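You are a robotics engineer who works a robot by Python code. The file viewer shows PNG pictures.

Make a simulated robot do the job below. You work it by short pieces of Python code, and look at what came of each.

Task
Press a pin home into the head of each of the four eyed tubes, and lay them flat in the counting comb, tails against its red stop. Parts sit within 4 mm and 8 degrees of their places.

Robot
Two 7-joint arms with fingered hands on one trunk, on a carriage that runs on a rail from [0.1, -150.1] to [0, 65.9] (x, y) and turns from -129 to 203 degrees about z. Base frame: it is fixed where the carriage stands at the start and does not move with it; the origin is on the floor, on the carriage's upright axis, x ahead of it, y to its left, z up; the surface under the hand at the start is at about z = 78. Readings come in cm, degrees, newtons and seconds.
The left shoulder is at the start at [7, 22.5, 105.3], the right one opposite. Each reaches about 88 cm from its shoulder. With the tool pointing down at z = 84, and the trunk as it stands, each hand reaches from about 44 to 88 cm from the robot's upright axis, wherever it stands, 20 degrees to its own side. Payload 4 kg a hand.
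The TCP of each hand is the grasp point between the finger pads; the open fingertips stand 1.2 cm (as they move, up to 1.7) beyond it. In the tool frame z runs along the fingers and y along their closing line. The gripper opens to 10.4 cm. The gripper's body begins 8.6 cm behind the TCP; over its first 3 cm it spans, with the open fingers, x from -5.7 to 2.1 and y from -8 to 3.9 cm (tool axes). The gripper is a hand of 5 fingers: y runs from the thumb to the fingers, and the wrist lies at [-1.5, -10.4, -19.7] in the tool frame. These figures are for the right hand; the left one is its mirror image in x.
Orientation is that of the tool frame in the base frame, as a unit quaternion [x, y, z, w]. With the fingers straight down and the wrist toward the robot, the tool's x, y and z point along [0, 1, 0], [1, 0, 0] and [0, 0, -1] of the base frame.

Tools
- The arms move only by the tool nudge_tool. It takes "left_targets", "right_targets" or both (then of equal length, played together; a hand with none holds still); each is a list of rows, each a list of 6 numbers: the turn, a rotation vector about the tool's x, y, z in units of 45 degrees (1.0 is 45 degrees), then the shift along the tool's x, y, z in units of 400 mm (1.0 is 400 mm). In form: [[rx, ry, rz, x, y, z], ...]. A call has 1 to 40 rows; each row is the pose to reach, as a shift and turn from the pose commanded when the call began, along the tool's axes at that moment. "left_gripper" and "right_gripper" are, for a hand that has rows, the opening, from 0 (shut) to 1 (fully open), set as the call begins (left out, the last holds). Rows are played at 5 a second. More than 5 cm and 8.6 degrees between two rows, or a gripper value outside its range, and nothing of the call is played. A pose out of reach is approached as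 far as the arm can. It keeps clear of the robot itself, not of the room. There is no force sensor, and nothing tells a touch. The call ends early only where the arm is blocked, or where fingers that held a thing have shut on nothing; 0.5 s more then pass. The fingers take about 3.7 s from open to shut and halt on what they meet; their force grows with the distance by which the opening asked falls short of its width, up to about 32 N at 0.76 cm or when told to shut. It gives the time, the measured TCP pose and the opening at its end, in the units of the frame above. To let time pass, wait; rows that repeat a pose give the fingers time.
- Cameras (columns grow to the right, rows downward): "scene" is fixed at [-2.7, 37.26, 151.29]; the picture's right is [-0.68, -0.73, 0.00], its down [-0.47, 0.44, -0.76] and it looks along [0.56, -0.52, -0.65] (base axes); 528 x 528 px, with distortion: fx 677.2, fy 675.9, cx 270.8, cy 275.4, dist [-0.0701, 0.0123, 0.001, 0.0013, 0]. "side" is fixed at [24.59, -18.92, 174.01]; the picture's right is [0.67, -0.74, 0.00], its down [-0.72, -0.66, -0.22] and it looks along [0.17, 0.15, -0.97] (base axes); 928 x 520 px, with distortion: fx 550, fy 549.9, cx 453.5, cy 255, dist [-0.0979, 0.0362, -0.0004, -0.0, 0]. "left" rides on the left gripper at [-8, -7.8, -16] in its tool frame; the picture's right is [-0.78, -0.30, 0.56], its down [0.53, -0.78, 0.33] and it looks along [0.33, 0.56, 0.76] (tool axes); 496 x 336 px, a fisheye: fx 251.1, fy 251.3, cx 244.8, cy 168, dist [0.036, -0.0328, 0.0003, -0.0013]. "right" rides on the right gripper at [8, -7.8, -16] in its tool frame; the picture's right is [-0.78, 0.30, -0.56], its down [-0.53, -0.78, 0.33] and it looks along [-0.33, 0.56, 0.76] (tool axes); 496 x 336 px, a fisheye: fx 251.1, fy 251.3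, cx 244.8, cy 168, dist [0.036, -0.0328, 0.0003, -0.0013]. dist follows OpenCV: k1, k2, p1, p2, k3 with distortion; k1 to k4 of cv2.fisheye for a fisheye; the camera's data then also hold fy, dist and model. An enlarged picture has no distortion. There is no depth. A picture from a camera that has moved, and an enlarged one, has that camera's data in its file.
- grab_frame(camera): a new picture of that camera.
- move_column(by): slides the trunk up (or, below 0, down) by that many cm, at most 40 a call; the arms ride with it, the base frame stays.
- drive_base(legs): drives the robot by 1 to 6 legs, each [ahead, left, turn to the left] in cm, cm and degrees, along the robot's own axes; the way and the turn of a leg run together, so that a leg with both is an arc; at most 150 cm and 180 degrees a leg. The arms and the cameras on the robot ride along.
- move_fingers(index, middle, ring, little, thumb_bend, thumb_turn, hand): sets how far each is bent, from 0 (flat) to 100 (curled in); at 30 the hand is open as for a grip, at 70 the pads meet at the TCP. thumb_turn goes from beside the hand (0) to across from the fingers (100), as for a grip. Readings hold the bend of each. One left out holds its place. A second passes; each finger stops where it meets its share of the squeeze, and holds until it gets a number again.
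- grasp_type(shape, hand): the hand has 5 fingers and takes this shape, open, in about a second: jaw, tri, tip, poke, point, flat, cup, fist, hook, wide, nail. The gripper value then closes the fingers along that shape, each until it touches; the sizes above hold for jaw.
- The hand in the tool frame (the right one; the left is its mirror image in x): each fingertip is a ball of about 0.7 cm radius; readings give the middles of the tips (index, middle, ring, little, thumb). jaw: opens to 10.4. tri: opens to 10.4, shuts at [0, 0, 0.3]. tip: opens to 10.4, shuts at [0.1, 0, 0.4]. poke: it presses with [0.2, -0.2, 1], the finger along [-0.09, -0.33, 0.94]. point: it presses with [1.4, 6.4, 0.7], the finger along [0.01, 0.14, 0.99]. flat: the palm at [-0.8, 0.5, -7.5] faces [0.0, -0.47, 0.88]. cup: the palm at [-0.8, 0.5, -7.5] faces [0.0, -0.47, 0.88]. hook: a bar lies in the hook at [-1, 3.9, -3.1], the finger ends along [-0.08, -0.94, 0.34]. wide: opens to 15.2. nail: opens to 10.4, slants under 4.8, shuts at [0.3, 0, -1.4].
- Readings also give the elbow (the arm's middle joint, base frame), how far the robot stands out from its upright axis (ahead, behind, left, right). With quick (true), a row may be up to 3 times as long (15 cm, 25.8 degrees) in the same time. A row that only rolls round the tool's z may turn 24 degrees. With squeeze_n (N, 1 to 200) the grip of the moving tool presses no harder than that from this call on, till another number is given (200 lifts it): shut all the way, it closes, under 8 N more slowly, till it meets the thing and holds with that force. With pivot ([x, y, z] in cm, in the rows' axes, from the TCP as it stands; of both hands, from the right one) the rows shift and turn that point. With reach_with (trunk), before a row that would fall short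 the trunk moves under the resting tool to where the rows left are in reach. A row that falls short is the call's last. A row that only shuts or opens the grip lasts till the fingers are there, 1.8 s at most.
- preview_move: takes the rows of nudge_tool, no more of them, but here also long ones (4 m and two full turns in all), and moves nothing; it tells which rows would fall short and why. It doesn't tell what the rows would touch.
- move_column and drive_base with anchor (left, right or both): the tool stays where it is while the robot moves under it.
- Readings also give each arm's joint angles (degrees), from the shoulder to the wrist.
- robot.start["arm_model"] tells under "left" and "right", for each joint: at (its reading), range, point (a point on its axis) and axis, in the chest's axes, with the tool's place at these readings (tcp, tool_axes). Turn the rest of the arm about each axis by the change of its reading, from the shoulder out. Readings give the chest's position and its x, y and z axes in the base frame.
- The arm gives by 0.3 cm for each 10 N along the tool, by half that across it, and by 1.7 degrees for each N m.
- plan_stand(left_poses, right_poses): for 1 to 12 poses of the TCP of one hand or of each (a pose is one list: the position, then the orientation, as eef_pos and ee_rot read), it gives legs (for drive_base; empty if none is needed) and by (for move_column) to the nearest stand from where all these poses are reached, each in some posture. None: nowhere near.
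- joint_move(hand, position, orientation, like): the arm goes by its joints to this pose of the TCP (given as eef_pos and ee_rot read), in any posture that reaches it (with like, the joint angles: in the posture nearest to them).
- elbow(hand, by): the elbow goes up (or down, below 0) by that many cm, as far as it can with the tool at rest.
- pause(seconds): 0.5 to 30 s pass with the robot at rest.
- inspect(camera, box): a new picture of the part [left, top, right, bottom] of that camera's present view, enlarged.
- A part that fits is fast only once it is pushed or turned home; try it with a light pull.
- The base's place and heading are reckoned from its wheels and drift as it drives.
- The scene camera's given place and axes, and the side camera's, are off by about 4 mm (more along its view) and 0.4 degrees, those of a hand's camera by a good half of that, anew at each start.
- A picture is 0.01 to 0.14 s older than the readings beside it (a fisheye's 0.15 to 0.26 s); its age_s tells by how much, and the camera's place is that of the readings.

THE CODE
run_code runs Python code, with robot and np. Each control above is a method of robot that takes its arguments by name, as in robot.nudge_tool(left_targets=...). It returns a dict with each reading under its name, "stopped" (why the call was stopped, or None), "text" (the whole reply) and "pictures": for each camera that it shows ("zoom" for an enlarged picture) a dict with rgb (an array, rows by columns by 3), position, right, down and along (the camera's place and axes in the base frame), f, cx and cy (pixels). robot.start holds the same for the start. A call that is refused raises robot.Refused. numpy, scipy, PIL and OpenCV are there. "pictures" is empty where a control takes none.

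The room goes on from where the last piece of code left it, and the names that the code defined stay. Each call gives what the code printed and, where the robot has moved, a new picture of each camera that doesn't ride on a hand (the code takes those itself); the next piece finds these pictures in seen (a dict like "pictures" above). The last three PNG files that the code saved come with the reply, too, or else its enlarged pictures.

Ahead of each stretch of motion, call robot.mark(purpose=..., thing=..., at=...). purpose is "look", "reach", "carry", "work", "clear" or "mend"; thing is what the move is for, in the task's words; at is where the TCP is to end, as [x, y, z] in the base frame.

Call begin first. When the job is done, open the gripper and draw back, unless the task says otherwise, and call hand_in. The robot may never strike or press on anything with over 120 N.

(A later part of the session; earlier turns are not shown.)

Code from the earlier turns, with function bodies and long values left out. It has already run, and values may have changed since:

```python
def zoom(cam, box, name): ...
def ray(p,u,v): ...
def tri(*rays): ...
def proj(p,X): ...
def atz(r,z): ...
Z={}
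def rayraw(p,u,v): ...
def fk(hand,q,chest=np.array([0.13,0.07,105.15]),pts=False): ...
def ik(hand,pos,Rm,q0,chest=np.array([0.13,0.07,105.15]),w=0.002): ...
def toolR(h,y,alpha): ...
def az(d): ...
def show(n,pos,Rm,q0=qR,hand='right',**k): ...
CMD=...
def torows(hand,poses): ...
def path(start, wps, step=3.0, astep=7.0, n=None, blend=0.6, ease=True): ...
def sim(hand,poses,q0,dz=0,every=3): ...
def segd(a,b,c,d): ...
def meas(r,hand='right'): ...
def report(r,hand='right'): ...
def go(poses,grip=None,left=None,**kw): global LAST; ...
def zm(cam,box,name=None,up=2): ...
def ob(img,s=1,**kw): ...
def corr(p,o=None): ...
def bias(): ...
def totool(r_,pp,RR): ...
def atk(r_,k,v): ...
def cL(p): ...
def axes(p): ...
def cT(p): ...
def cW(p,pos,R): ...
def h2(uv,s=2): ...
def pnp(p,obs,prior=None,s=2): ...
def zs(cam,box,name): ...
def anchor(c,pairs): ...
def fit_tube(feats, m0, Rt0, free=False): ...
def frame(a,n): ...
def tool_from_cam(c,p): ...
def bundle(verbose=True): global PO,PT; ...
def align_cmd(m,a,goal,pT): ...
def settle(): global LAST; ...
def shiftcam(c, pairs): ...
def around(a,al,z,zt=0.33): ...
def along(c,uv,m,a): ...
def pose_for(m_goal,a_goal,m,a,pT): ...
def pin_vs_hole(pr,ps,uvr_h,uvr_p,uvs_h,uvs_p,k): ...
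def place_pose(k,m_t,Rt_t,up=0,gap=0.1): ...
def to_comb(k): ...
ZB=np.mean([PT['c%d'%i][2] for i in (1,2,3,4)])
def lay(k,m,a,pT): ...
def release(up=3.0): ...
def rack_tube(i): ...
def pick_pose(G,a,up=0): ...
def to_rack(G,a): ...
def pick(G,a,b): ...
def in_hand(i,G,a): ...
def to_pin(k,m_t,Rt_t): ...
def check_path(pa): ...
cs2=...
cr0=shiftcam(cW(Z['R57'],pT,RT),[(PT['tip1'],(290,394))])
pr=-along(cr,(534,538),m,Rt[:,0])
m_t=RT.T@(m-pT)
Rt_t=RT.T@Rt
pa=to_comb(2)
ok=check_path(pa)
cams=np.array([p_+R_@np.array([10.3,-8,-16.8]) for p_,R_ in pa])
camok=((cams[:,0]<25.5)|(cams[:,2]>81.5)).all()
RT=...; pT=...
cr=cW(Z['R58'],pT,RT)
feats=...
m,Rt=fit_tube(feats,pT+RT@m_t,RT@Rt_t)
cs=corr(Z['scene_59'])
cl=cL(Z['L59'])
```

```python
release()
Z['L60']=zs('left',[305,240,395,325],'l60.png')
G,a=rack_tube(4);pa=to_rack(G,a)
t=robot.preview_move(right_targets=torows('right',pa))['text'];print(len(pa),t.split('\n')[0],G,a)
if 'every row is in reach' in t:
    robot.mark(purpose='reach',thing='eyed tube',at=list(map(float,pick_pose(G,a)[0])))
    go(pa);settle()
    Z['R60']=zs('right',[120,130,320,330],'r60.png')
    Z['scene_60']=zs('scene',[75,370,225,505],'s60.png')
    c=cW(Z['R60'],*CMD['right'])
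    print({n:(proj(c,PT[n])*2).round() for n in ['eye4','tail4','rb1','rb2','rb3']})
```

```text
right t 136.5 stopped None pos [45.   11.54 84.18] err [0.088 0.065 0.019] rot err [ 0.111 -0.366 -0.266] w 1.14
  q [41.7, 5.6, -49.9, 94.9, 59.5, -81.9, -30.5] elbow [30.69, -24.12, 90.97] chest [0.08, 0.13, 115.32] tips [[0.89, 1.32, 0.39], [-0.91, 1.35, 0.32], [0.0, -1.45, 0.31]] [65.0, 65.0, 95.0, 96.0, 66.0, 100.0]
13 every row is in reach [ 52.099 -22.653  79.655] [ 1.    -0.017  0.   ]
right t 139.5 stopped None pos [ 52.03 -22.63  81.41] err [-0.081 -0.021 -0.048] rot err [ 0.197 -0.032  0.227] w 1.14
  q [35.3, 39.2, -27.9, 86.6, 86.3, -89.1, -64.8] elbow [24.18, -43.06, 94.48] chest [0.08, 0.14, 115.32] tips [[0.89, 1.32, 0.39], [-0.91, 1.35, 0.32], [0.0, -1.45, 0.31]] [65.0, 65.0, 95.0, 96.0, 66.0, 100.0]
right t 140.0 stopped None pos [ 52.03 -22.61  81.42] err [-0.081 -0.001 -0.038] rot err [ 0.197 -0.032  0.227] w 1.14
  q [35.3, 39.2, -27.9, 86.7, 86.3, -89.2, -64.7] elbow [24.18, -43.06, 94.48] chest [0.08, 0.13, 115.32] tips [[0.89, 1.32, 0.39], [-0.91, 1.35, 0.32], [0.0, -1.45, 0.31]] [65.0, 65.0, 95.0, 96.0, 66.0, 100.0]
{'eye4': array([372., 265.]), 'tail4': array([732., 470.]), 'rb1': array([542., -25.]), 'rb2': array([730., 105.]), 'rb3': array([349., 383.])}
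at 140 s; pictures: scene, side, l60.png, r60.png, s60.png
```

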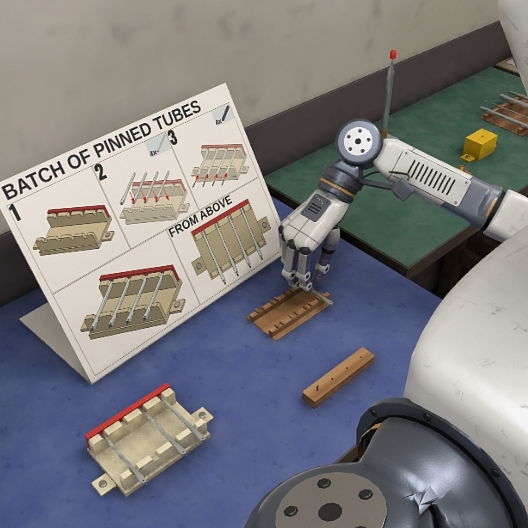

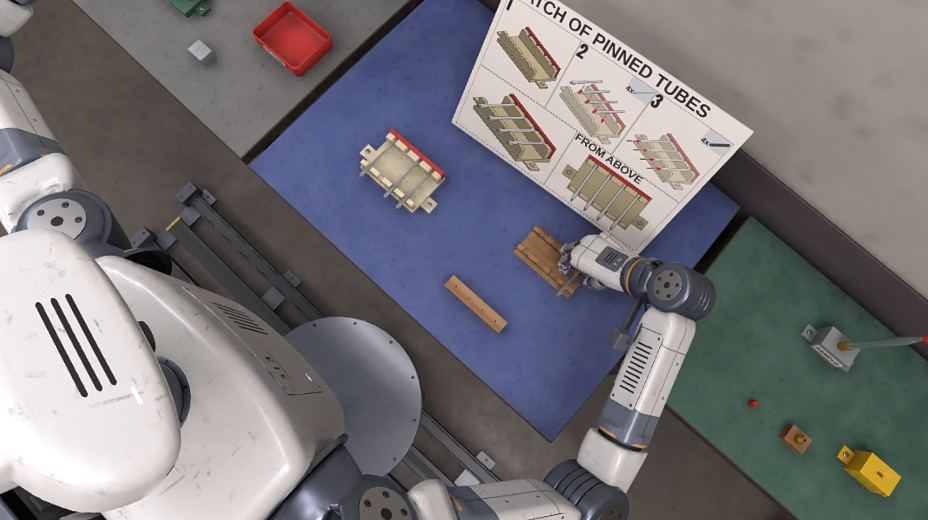

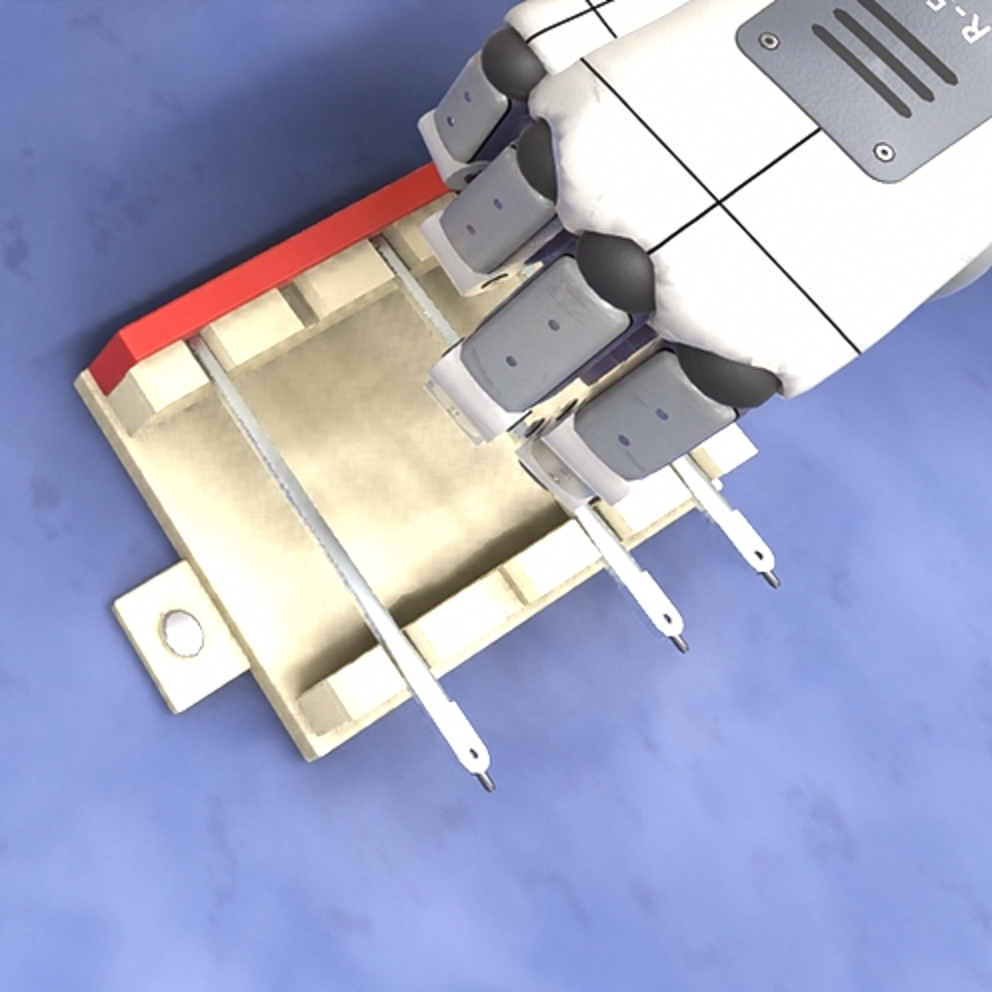

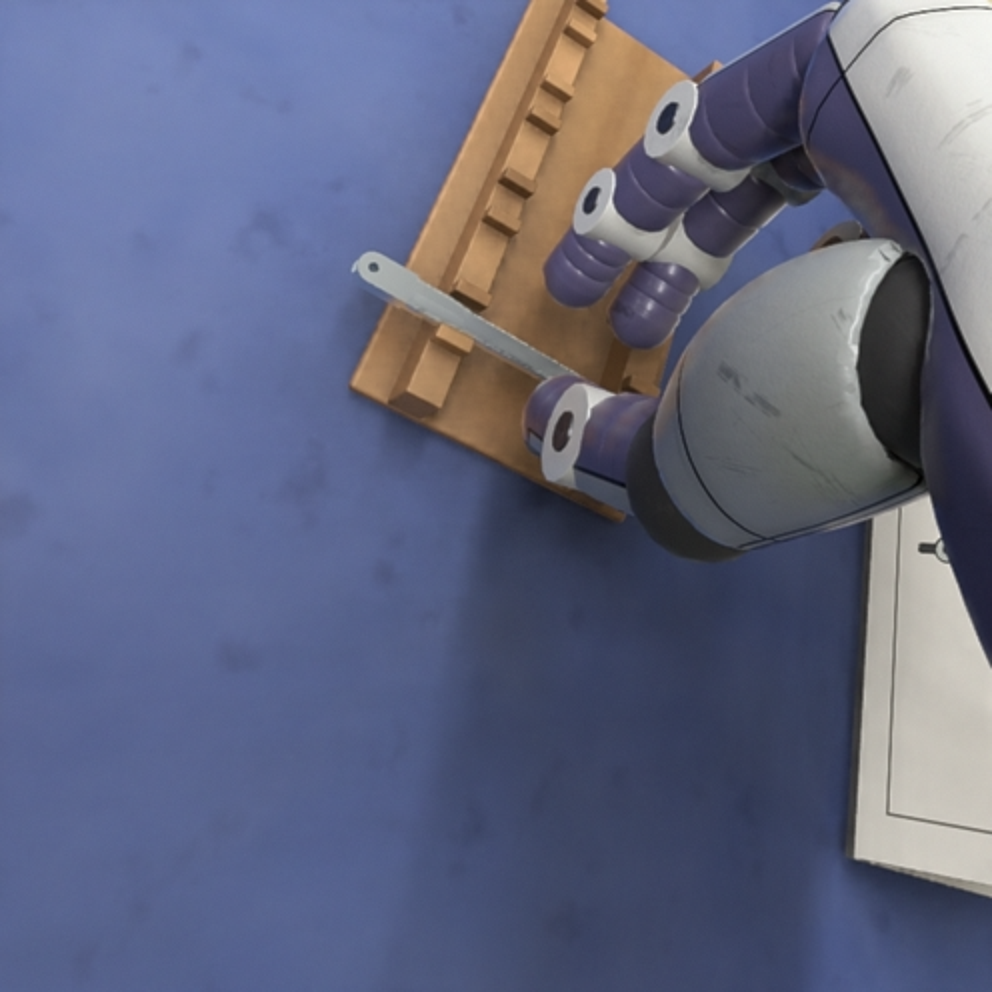

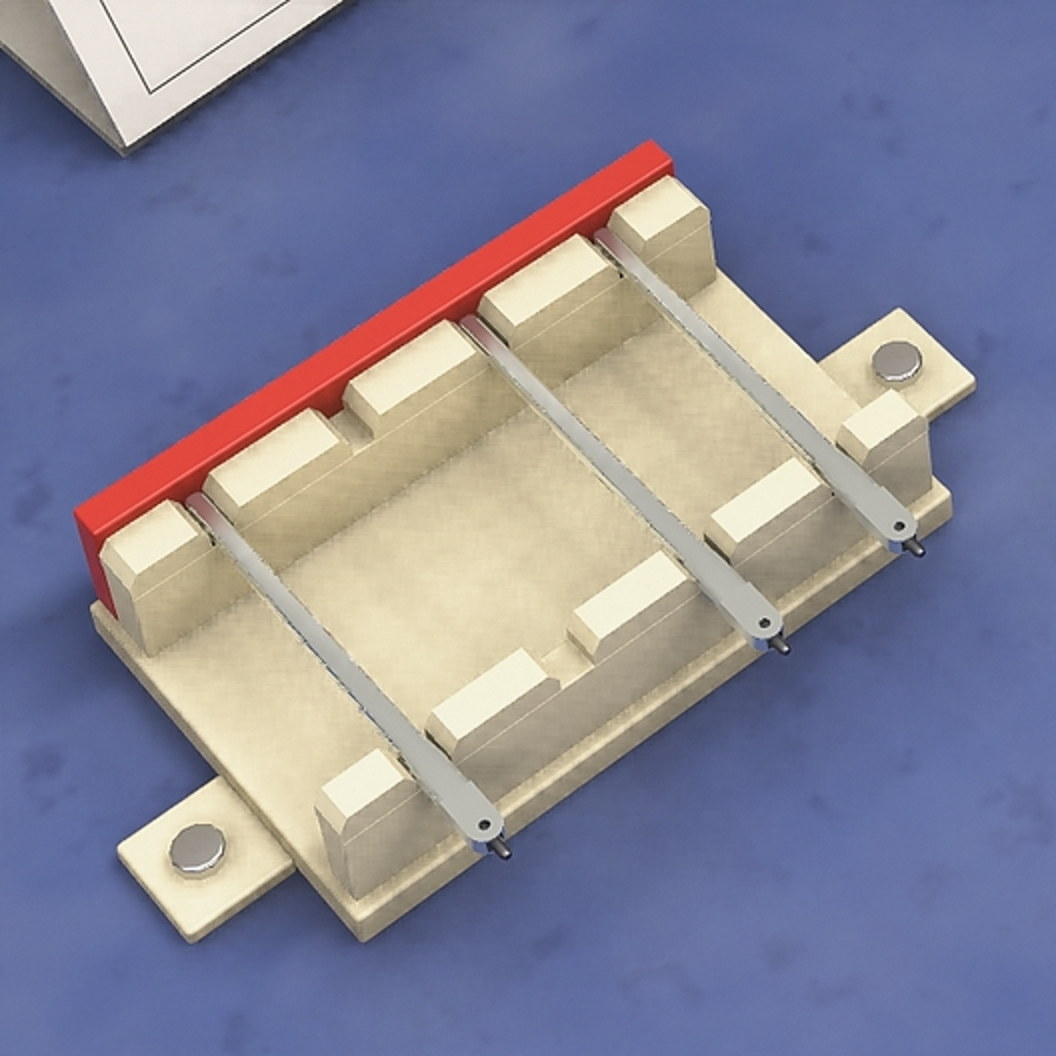

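```python
pT,RT=pnp(Z['R60'],dict(eye4=(373,267),rb3=(350,385)))
b=pT-CMD['right'][0]
if np.abs(b).max()<0.25:
    pick(G,a,b*0.7)
    Z['R61']=zs('right',[120,130,320,330],'r61.png')
    Z['scene_61']=zs('scene',[255,245,355,335],'s61.png')
    m_t,Rt_t=in_hand(4,G,a);m_t=m_t+[0,0.2,0.0];pa=to_pin(1,m_t,Rt_t);check_path(pa)
```

```text
pnp [-0.019  0.015  0.     0.001 -0.014  0.015] res 0.1492542108066175
right t 141.1 stopped None pos [ 52.09 -22.61  79.99] err [-0.034  0.01   0.033] rot err [ 0.197 -0.032  0.227] w 1.14
  q [34.4, 38.7, -28.3, 85.4, 85.6, -88.0, -66.3] elbow [23.7, -42.98, 93.67] chest [0.08, 0.13, 115.32] tips [[0.89, 1.32, 0.39], [-0.91, 1.35, 0.32], [0.0, -1.45, 0.31]] [65.0, 65.0, 95.0, 96.0, 66.0, 100.0]
right t 142.7 stopped None pos [ 52.16 -22.62  79.9 ] err [ 0.036  0.    -0.057] rot err [ 0.197 -0.032  0.227] w 0.26
  q [34.4, 38.7, -28.3, 85.2, 85.6, -88.0, -66.5] elbow [23.7, -42.98, 93.67] chest [0.08, 0.13, 115.32] tips [[0.87, 0.79, 0.4], [-0.91, 0.78, 0.43], [0.02, -0.81, 0.27]] [70.0, 70.0, 100.0, 100.0, 69.0, 100.0]
cam [array([ 26.4, -23.1,  91. ]), array([ 25.1, -22.9,  89.1]), array([ 23.9, -23. ,  87.1]), array([ 23. , -23. ,  85.2]), array([ 22.5, -22.9,  83.2]), array([ 22.6, -22.9,  80.7]), array([ 23.3, -22.7,  77.8]), array([ 23.8, -22.6,  76.2])]
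head [array([ 47.5, -22.4,  80. ]), array([ 47.3, -22.4,  81.7]), array([ 45.7, -20.2,  83.1]), array([ 43.8, -17. ,  83.3]), array([ 42.1, -13.6,  83.7]), array([ 40.5, -11. ,  83.9]), array([ 38.7, -10.1,  83.8]), array([37.1, -9.4, 83.7]), array([36.8, -8.7, 82. ])]
18 every row is in reach
at 143 s; pictures: scene, side, r61.png, s61.png
```

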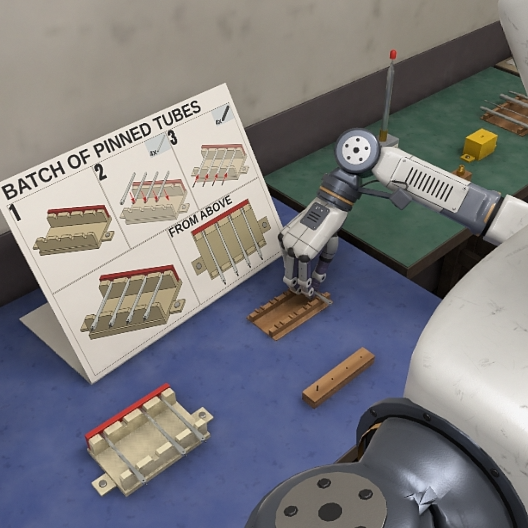

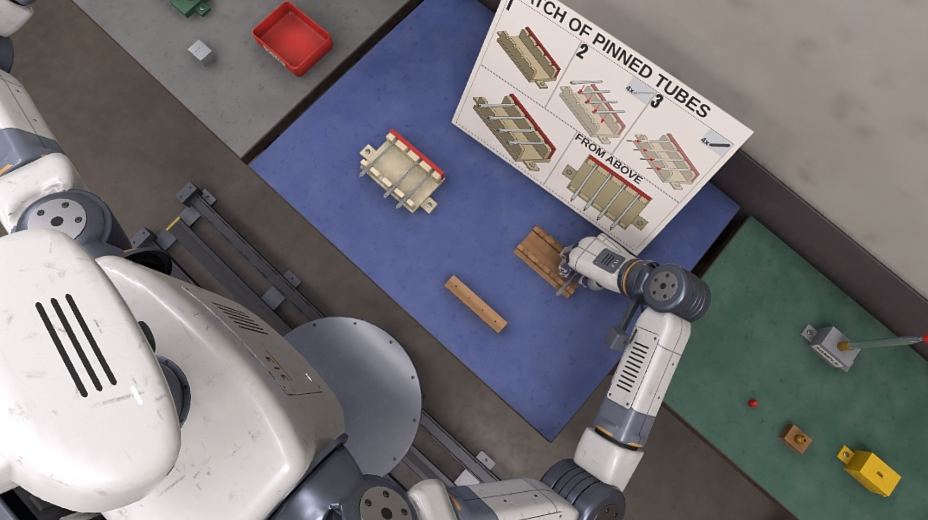

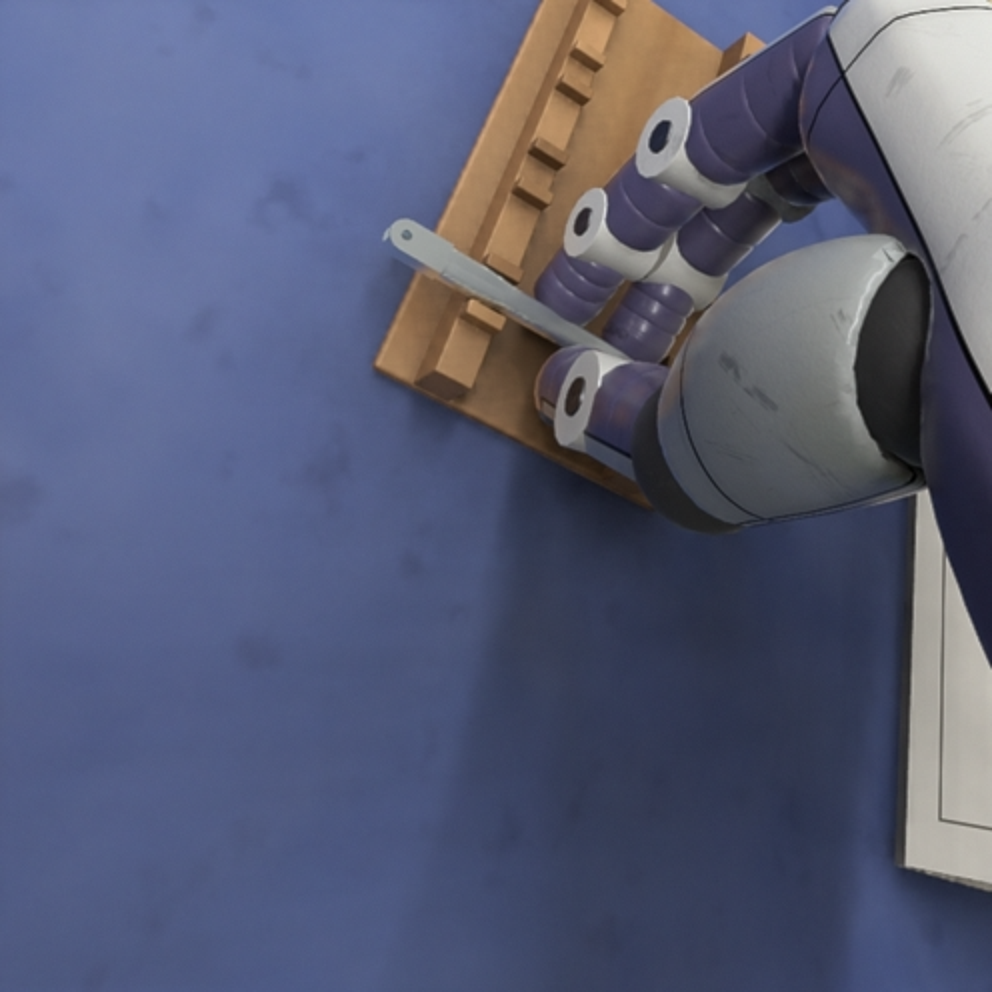

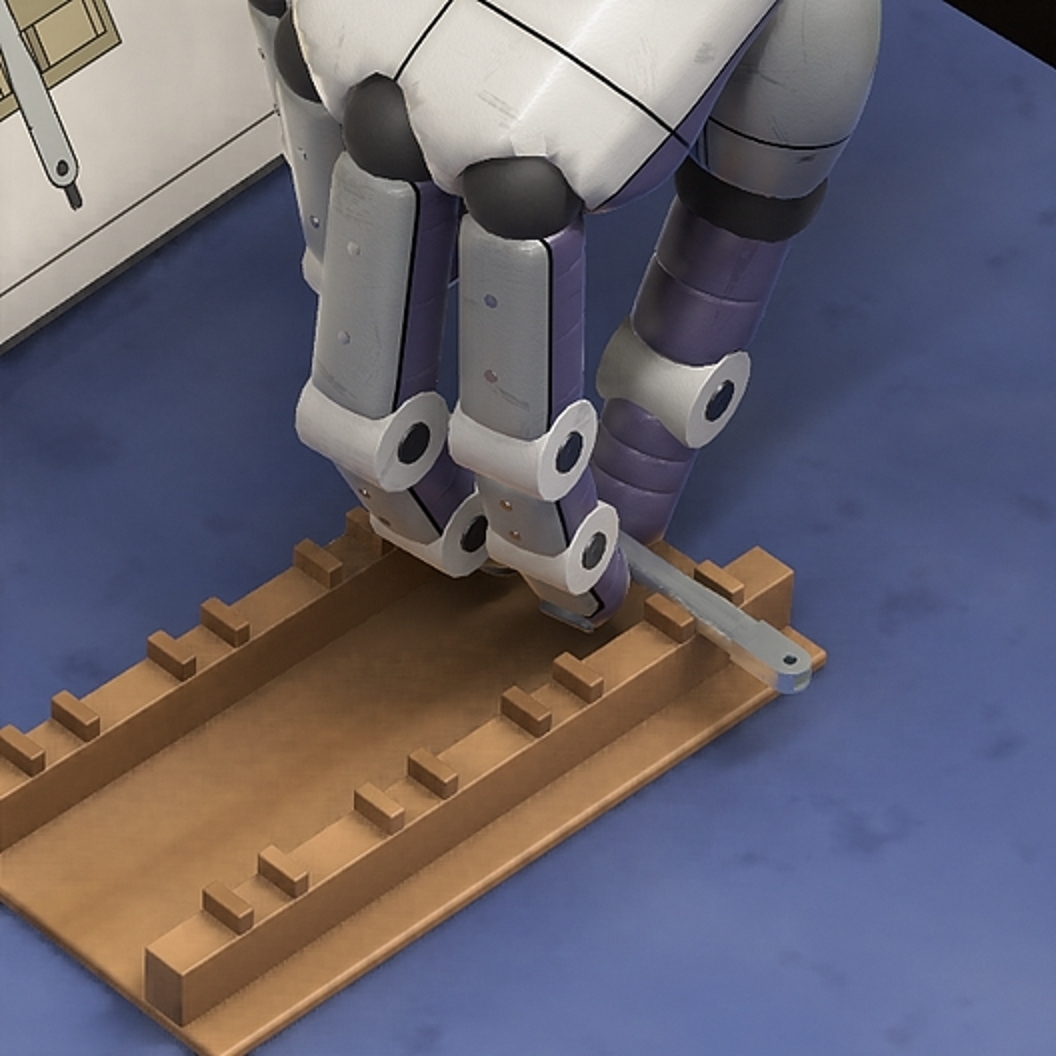

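```python
robot.mark(purpose='carry',thing='eyed tube',at=list(map(float,pa[-1][0])))
go(pa,grip=0,squeeze_n=11);settle()
Z['scene_62']=zs('scene',[278,315,368,405],'s62.png')
Z['R62']=zs('right',[140,100,300,260],'r62.png')
Z['R62_b']=zs('right',[152,150,207,205],'r62b.png')
```

```text
right t 147.0 stopped None pos [36.77 -8.87 85.77] err [ 0.041 -0.097 -0.112] rot err [ 0.318 -0.038  0.265] w 0.13
  q [7.4, 66.0, -64.7, 129.9, 55.7, 19.1, -111.0] elbow [9.99, -52.57, 100.16] chest [-0.02, -0.13, 115.29] tips [[0.87, 0.79, 0.4], [-0.76, 0.66, 0.37], [0.02, -0.81, 0.27]] [70.0, 70.0, 100.0, 100.0, 70.0, 100.0]
right t 147.5 stopped None pos [36.75 -8.86 85.77] err [ 0.021 -0.087 -0.112] rot err [0.222 0.024 0.171] w 0.13
  q [7.3, 66.0, -64.6, 130.0, 55.8, 19.0, -111.0] elbow [9.99, -52.57, 100.16] chest [-0.04, -0.13, 115.29] tips [[0.87, 0.79, 0.4], [-0.76, 0.66, 0.37], [0.02, -0.81, 0.27]] [70.0, 70.0, 100.0, 100.0, 70.0, 100.0]
at 147 s; pictures: scene, side, s62.png, r62.png, r62b.png
```

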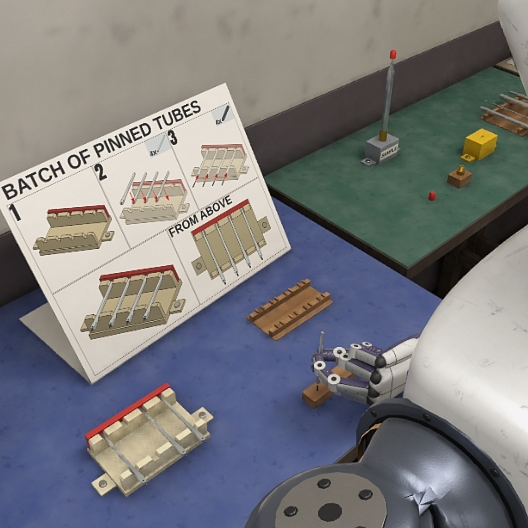

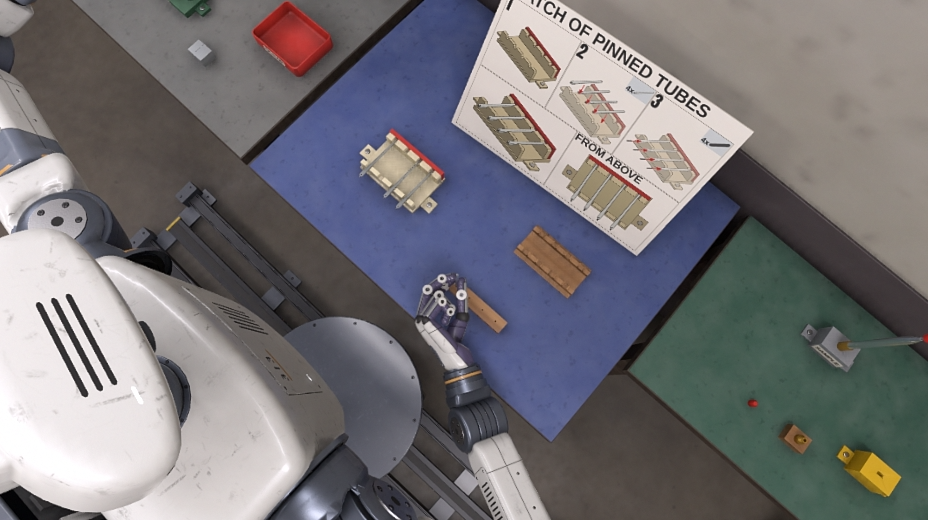

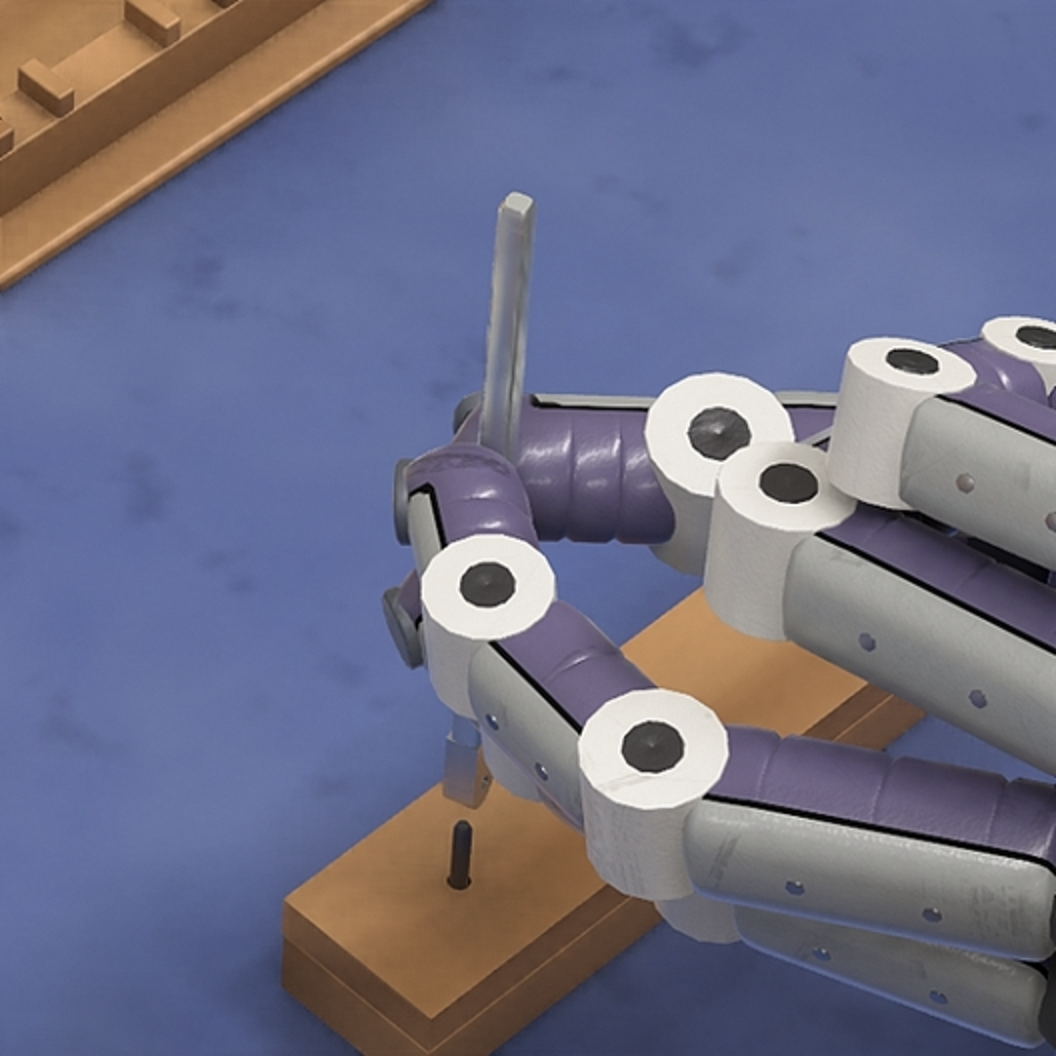

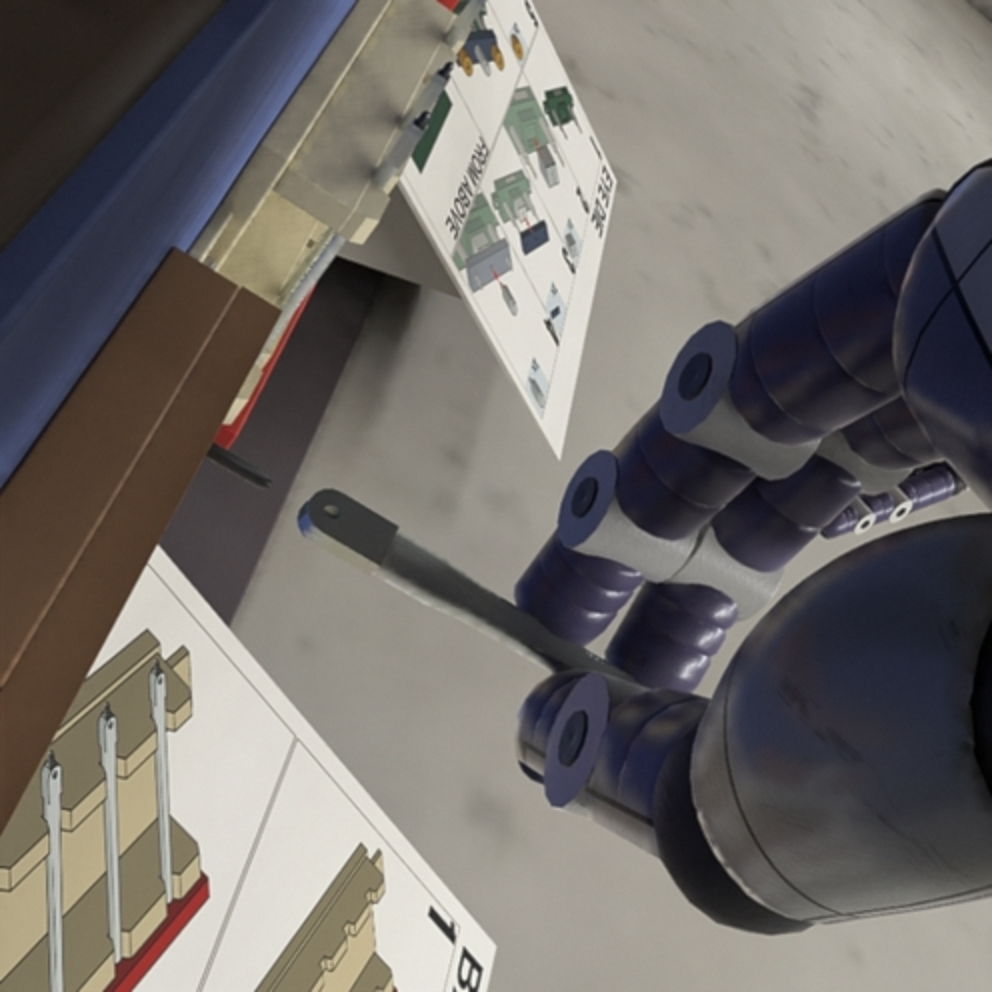

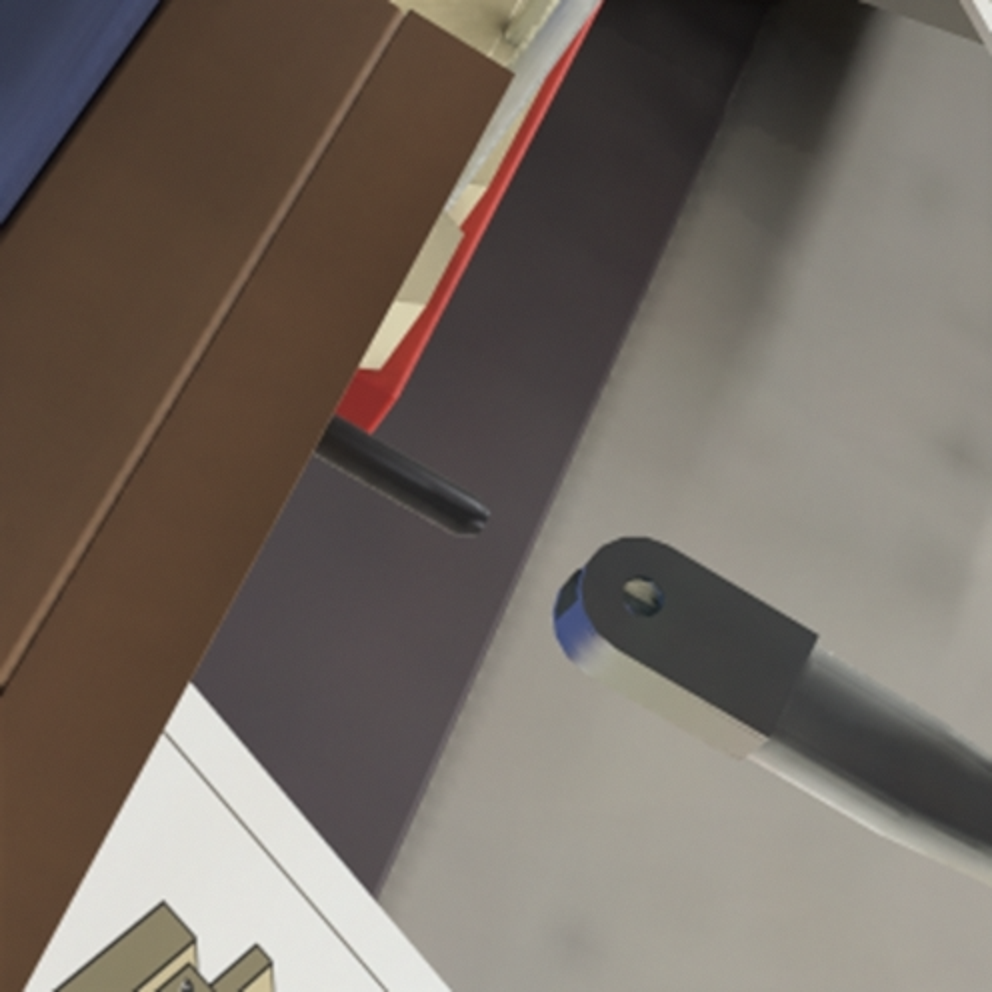

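```python
pT,RT=pnp(Z['R62'],dict(tip1=(270,484),redR=(228,450),c2=(281,309)))
cr=shiftcam(cW(Z['R62_b'],pT,RT),[(PT['tip1'],(486,523))])
cr0=shiftcam(cW(Z['R62'],pT,RT),[(PT['tip1'],(270,484))])
cs2=shiftcam(corr(Z['scene_62']),[(PT['tip1'],(463,825)),(PT['h1'],(459,881))])
FR=[('eye',-1,(642,596)),('cor',(-1,1),(819,636)),('cor',(-1,-1),(770,737)),('cor',(1,-1),(741,761))]
feats=[(cr,)+f for f in FR]+[(cr0,'line',0,(490,620)),(cs2,'tail',0,(517,202)),(cs2,'eye',-1,(484,781)),(cs2,'cor',(1,1),(447,736)),(cs2,'cor',(-1,1),(477,748))]
m,Rt=fit_tube(feats,PT['tip1']+[0,0,.5],frame([0,0,1],az(20)))
d=m-PT['tip1'];print(d, pT-CMD['right'][0]);print('in hand',RT.T@(m-pT),RT.T@Rt[:,0],' expected',m_t,Rt_t[:,0])
if np.linalg.norm(d[:2])<0.35 and Rt[2,0]>0.998:
    m_t=RT.T@(m-pT);Rt_t=RT.T@Rt
    pn,Rn=align_cmd(m,Rt[:,0],PT['tip1']+[0.01,0.04,0.12],pT)
    robot.mark(purpose='work',thing='pin into the head of the eyed tube',at=list(map(float,pn)))
    go([(pn+[0,0,0.12],Rn),(pn,Rn)]);settle()
    Z['scene_63']=zs('scene',[298,365,338,405],'s63.png')
    Z['R63']=zs('right',[140,100,300,260],'r63.png')
    Z['R63_b']=zs('right',[152,150,207,205],'r63b.png')
```

```text
pnp [ 0.122  0.046 -0.049  0.082 -0.021  0.183] res 0.4099819519901189
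shift [ 0.011 -0.006 -0.021] [array([-0.,  0.])]
shift [-0.001  0.003 -0.011] [array([0., 0.])]
shift [-0.007  0.007 -0.009] [array([-0.1,  0.1]), array([-0. , -0.4])]
res [-0.1  0.1 -0.2  1.   0.3  0.2 -0.2  0.2  2.   0.  -0.4 -0.   1.1 -0.1  0.6 -0.1  0.7] 
mouth [37.028 -8.603 81.178] axis [ 0.003 -0.014  1.   ] n [0.946 0.323 0.002]
[-0.007 -0.032  0.513] [ 0.122  0.046 -0.049]
in hand [4.645 0.043 0.368] [-0.999 -0.013 -0.037]  expected [4.623 0.14  0.461] [-0.999  0.    -0.035]
right t 148.0 stopped None pos [36.67 -8.63 85.38] err [-0.063  0.006 -0.11 ] rot err [ 0.176 -0.142  0.109] w 0.13
  q [6.3, 65.1, -63.8, 129.7, 56.5, 18.2, -112.9] elbow [9.53, -52.77, 99.67] chest [-0.05, -0.12, 115.29] tips [[0.87, 0.79, 0.4], [-0.76, 0.66, 0.37], [0.02, -0.81, 0.27]] [70.0, 70.0, 100.0, 100.0, 70.0, 100.0]
right t 148.5 stopped None pos [36.68 -8.64 85.38] err [-0.053 -0.004 -0.11 ] rot err [ 0.176 -0.142  0.109] w 0.13
  q [6.3, 65.2, -63.9, 129.7, 56.5, 18.2, -112.8] elbow [9.53, -52.77, 99.67] chest [-0.05, -0.13, 115.29] tips [[0.87, 0.79, 0.4], [-0.76, 0.66, 0.37], [0.02, -0.81, 0.27]] [70.0, 70.0, 100.0, 100.0, 70.0, 100.0]
at 149 s; pictures: scene, side, s63.png, r63.png, r63b.png
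```

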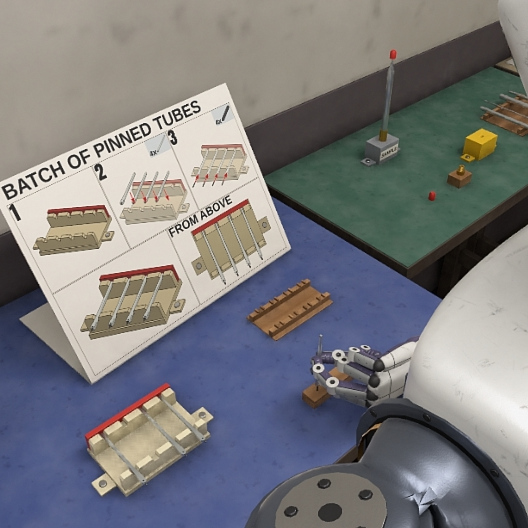

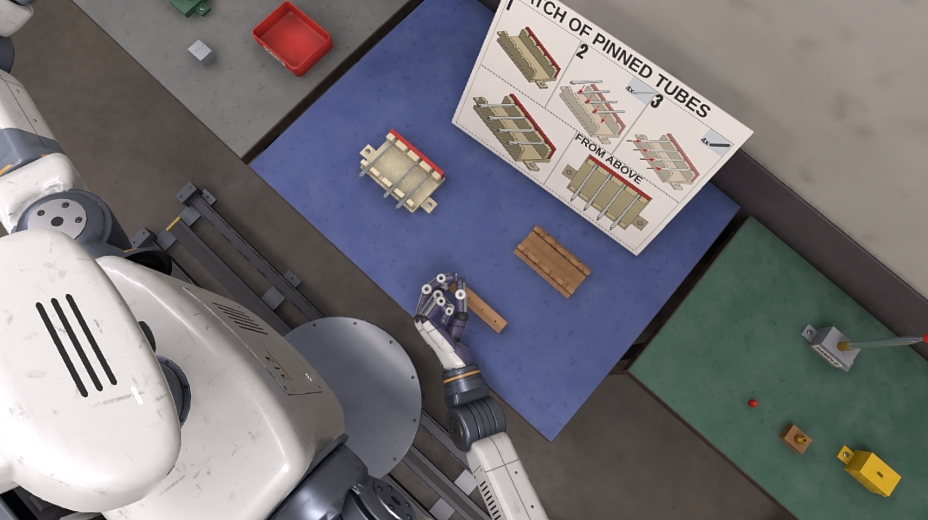

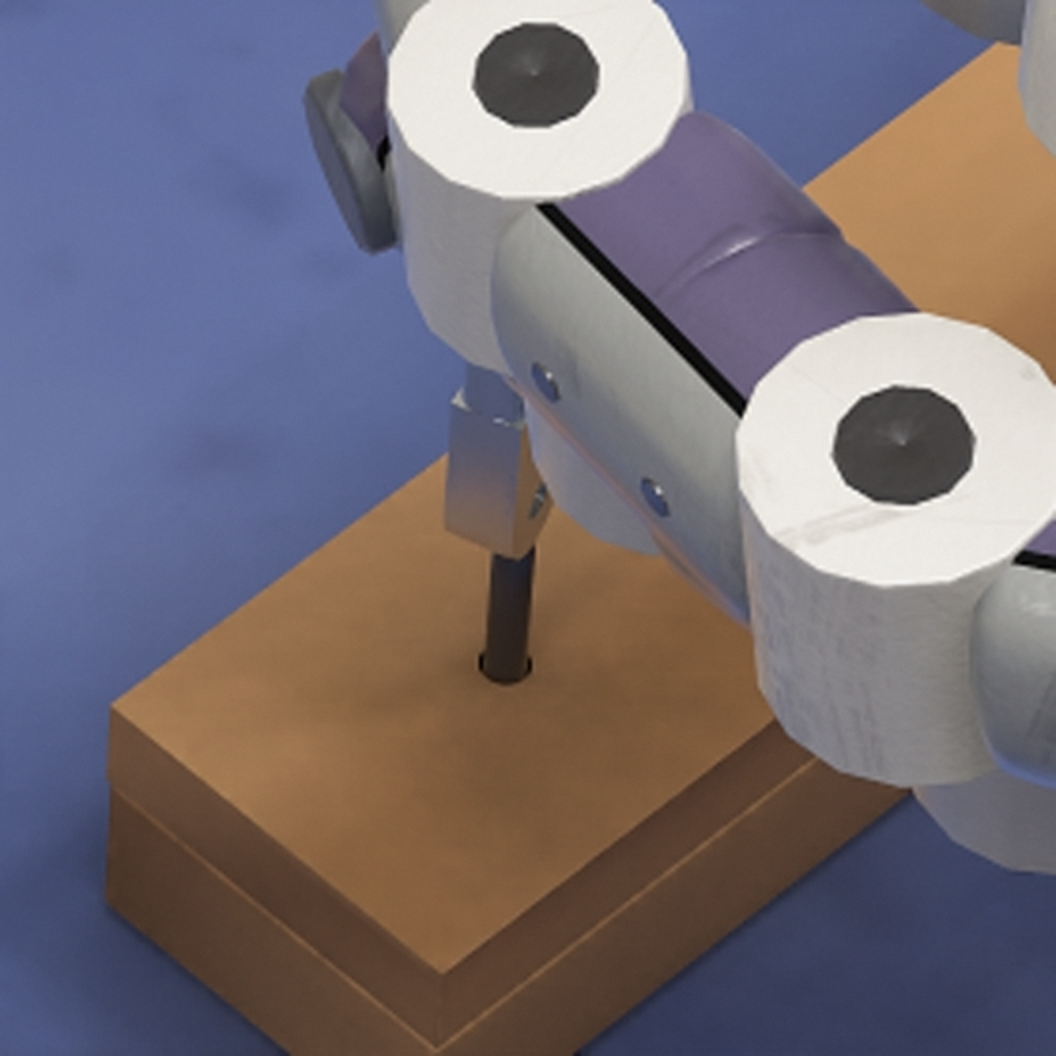

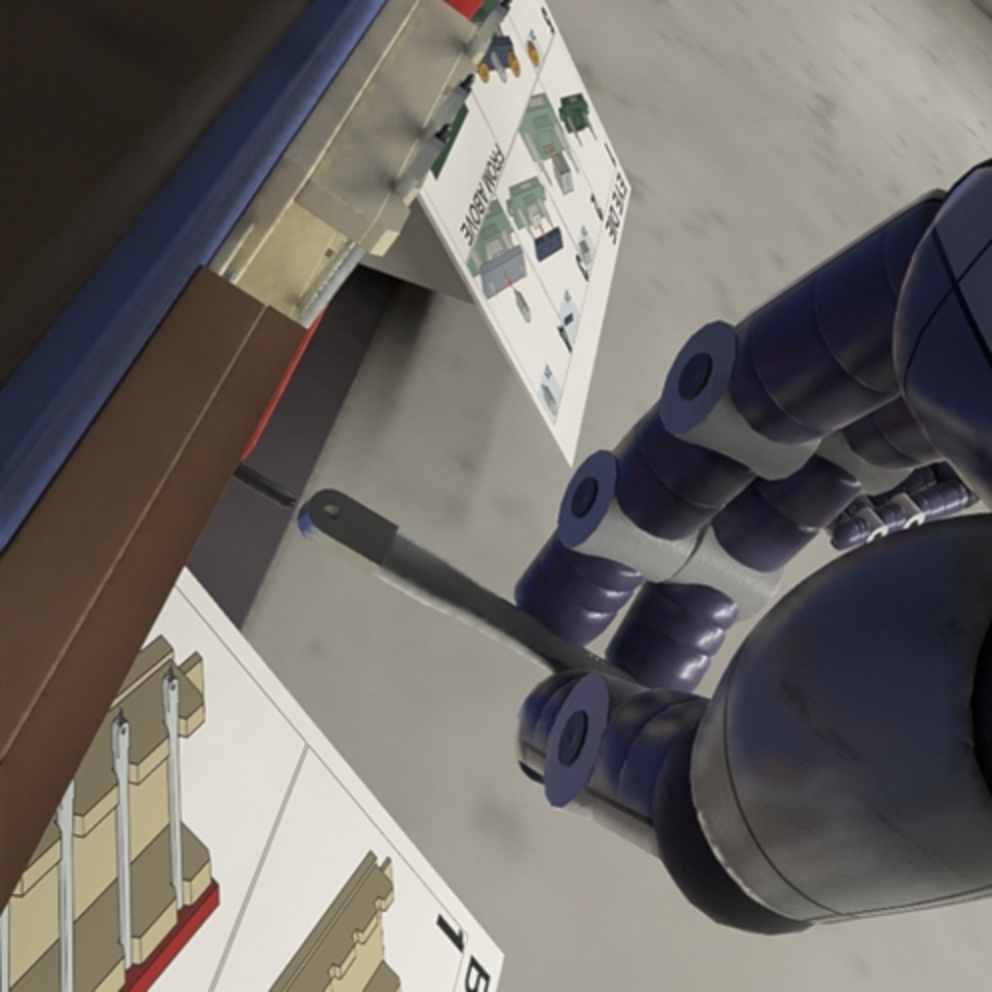

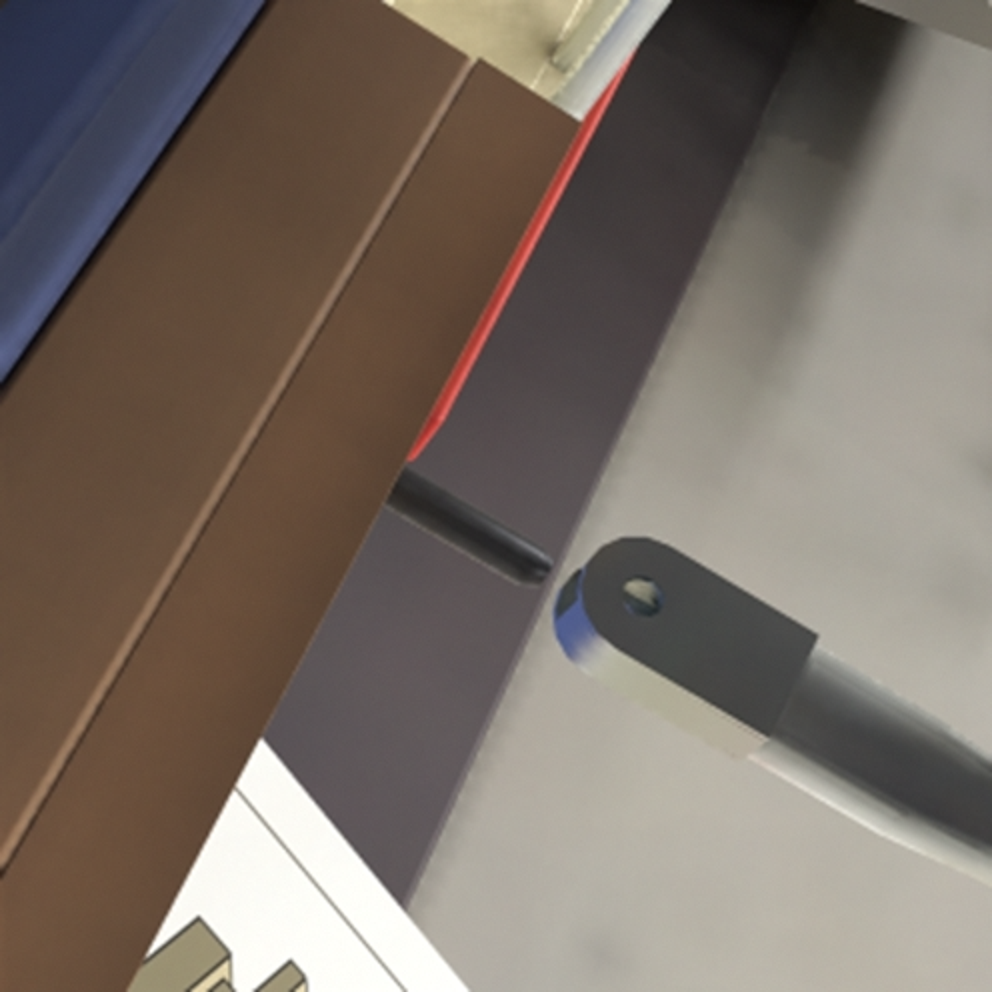

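```python
pT,RT=pnp(Z['R63'],dict(tip1=(294,502),redR=(243,460),c2=(307,328)))
cr=shiftcam(cW(Z['R63_b'],pT,RT),[(PT['tip1'],(548,574))])
cr0=shiftcam(cW(Z['R63'],pT,RT),[(PT['tip1'],(294,502))])
cs=shiftcam(corr(Z['scene_63']),[(PT['h1'],(505,666))])
m,Rt=fit_tube([(cr,)+f for f in FR]+[(cr0,'line',0,(490,620)),(cs,'cor',(1,1),(452,401)),(cs,'cor',(-1,1),(524,427)),(cs,'eye',-1,(537,501))],pT+RT@m_t,RT@Rt_t)
d=m-PT['tip1'];print(d,Rt.T@d)
```

```text
pnp [ 0.087  0.029 -0.035  0.223 -0.183  0.118] res 0.2956533114865749
shift [-0.001  0.006 -0.027] [array([-0., -0.])]
shift [-0.     0.002 -0.009] [array([ 0., -0.])]
shift [-0.004  0.007 -0.007] [array([-0.1, -0.3])]
res [ 0.5  0.   0.2  1.8 -0.2  0.8 -0.5  0.3  1.9  1.1  0.3 -1.2  0.7 -0.1  1.3] 
mouth [37.049 -8.468 80.809] axis [ 0.    -0.015  1.   ] n [0.942 0.336 0.005]
[0.014 0.103 0.144] [0.142 0.049 0.094]
at 149 s; pictures: none, as the robot has not moved
```

```python
p0,R1=CMD['right'];P3=p0+np.array([-0.012,-0.065,-0.014])
robot.mark(purpose='work',thing='pin into the head of the eyed tube',at=list(map(float,P3-[0,0,1.55])))
go([(P3-[0,0,z],R1) for z in (0.03,0.14,0.3,0.48)])
Z['scene_64']=zs('scene',[298,365,338,405],'s64.png')
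Z['R64_b']=zs('right',[152,150,207,205],'r64b.png')
```

```text
right t 149.6 stopped None pos [36.86 -8.62 85.01] err [0.139 0.081 0.014] rot err [ 0.176 -0.142  0.109] w 0.13
  q [6.8, 64.9, -64.7, 128.8, 55.4, 18.9, -111.9] elbow [9.98, -52.58, 99.35] chest [-0.05, -0.13, 115.29] tips [[0.87, 0.79, 0.4], [-0.76, 0.66, 0.37], [0.02, -0.81, 0.27]] [70.0, 70.0, 100.0, 100.0, 70.0, 100.0]
at 150 s; pictures: scene, side, s64.png, r64b.png
```

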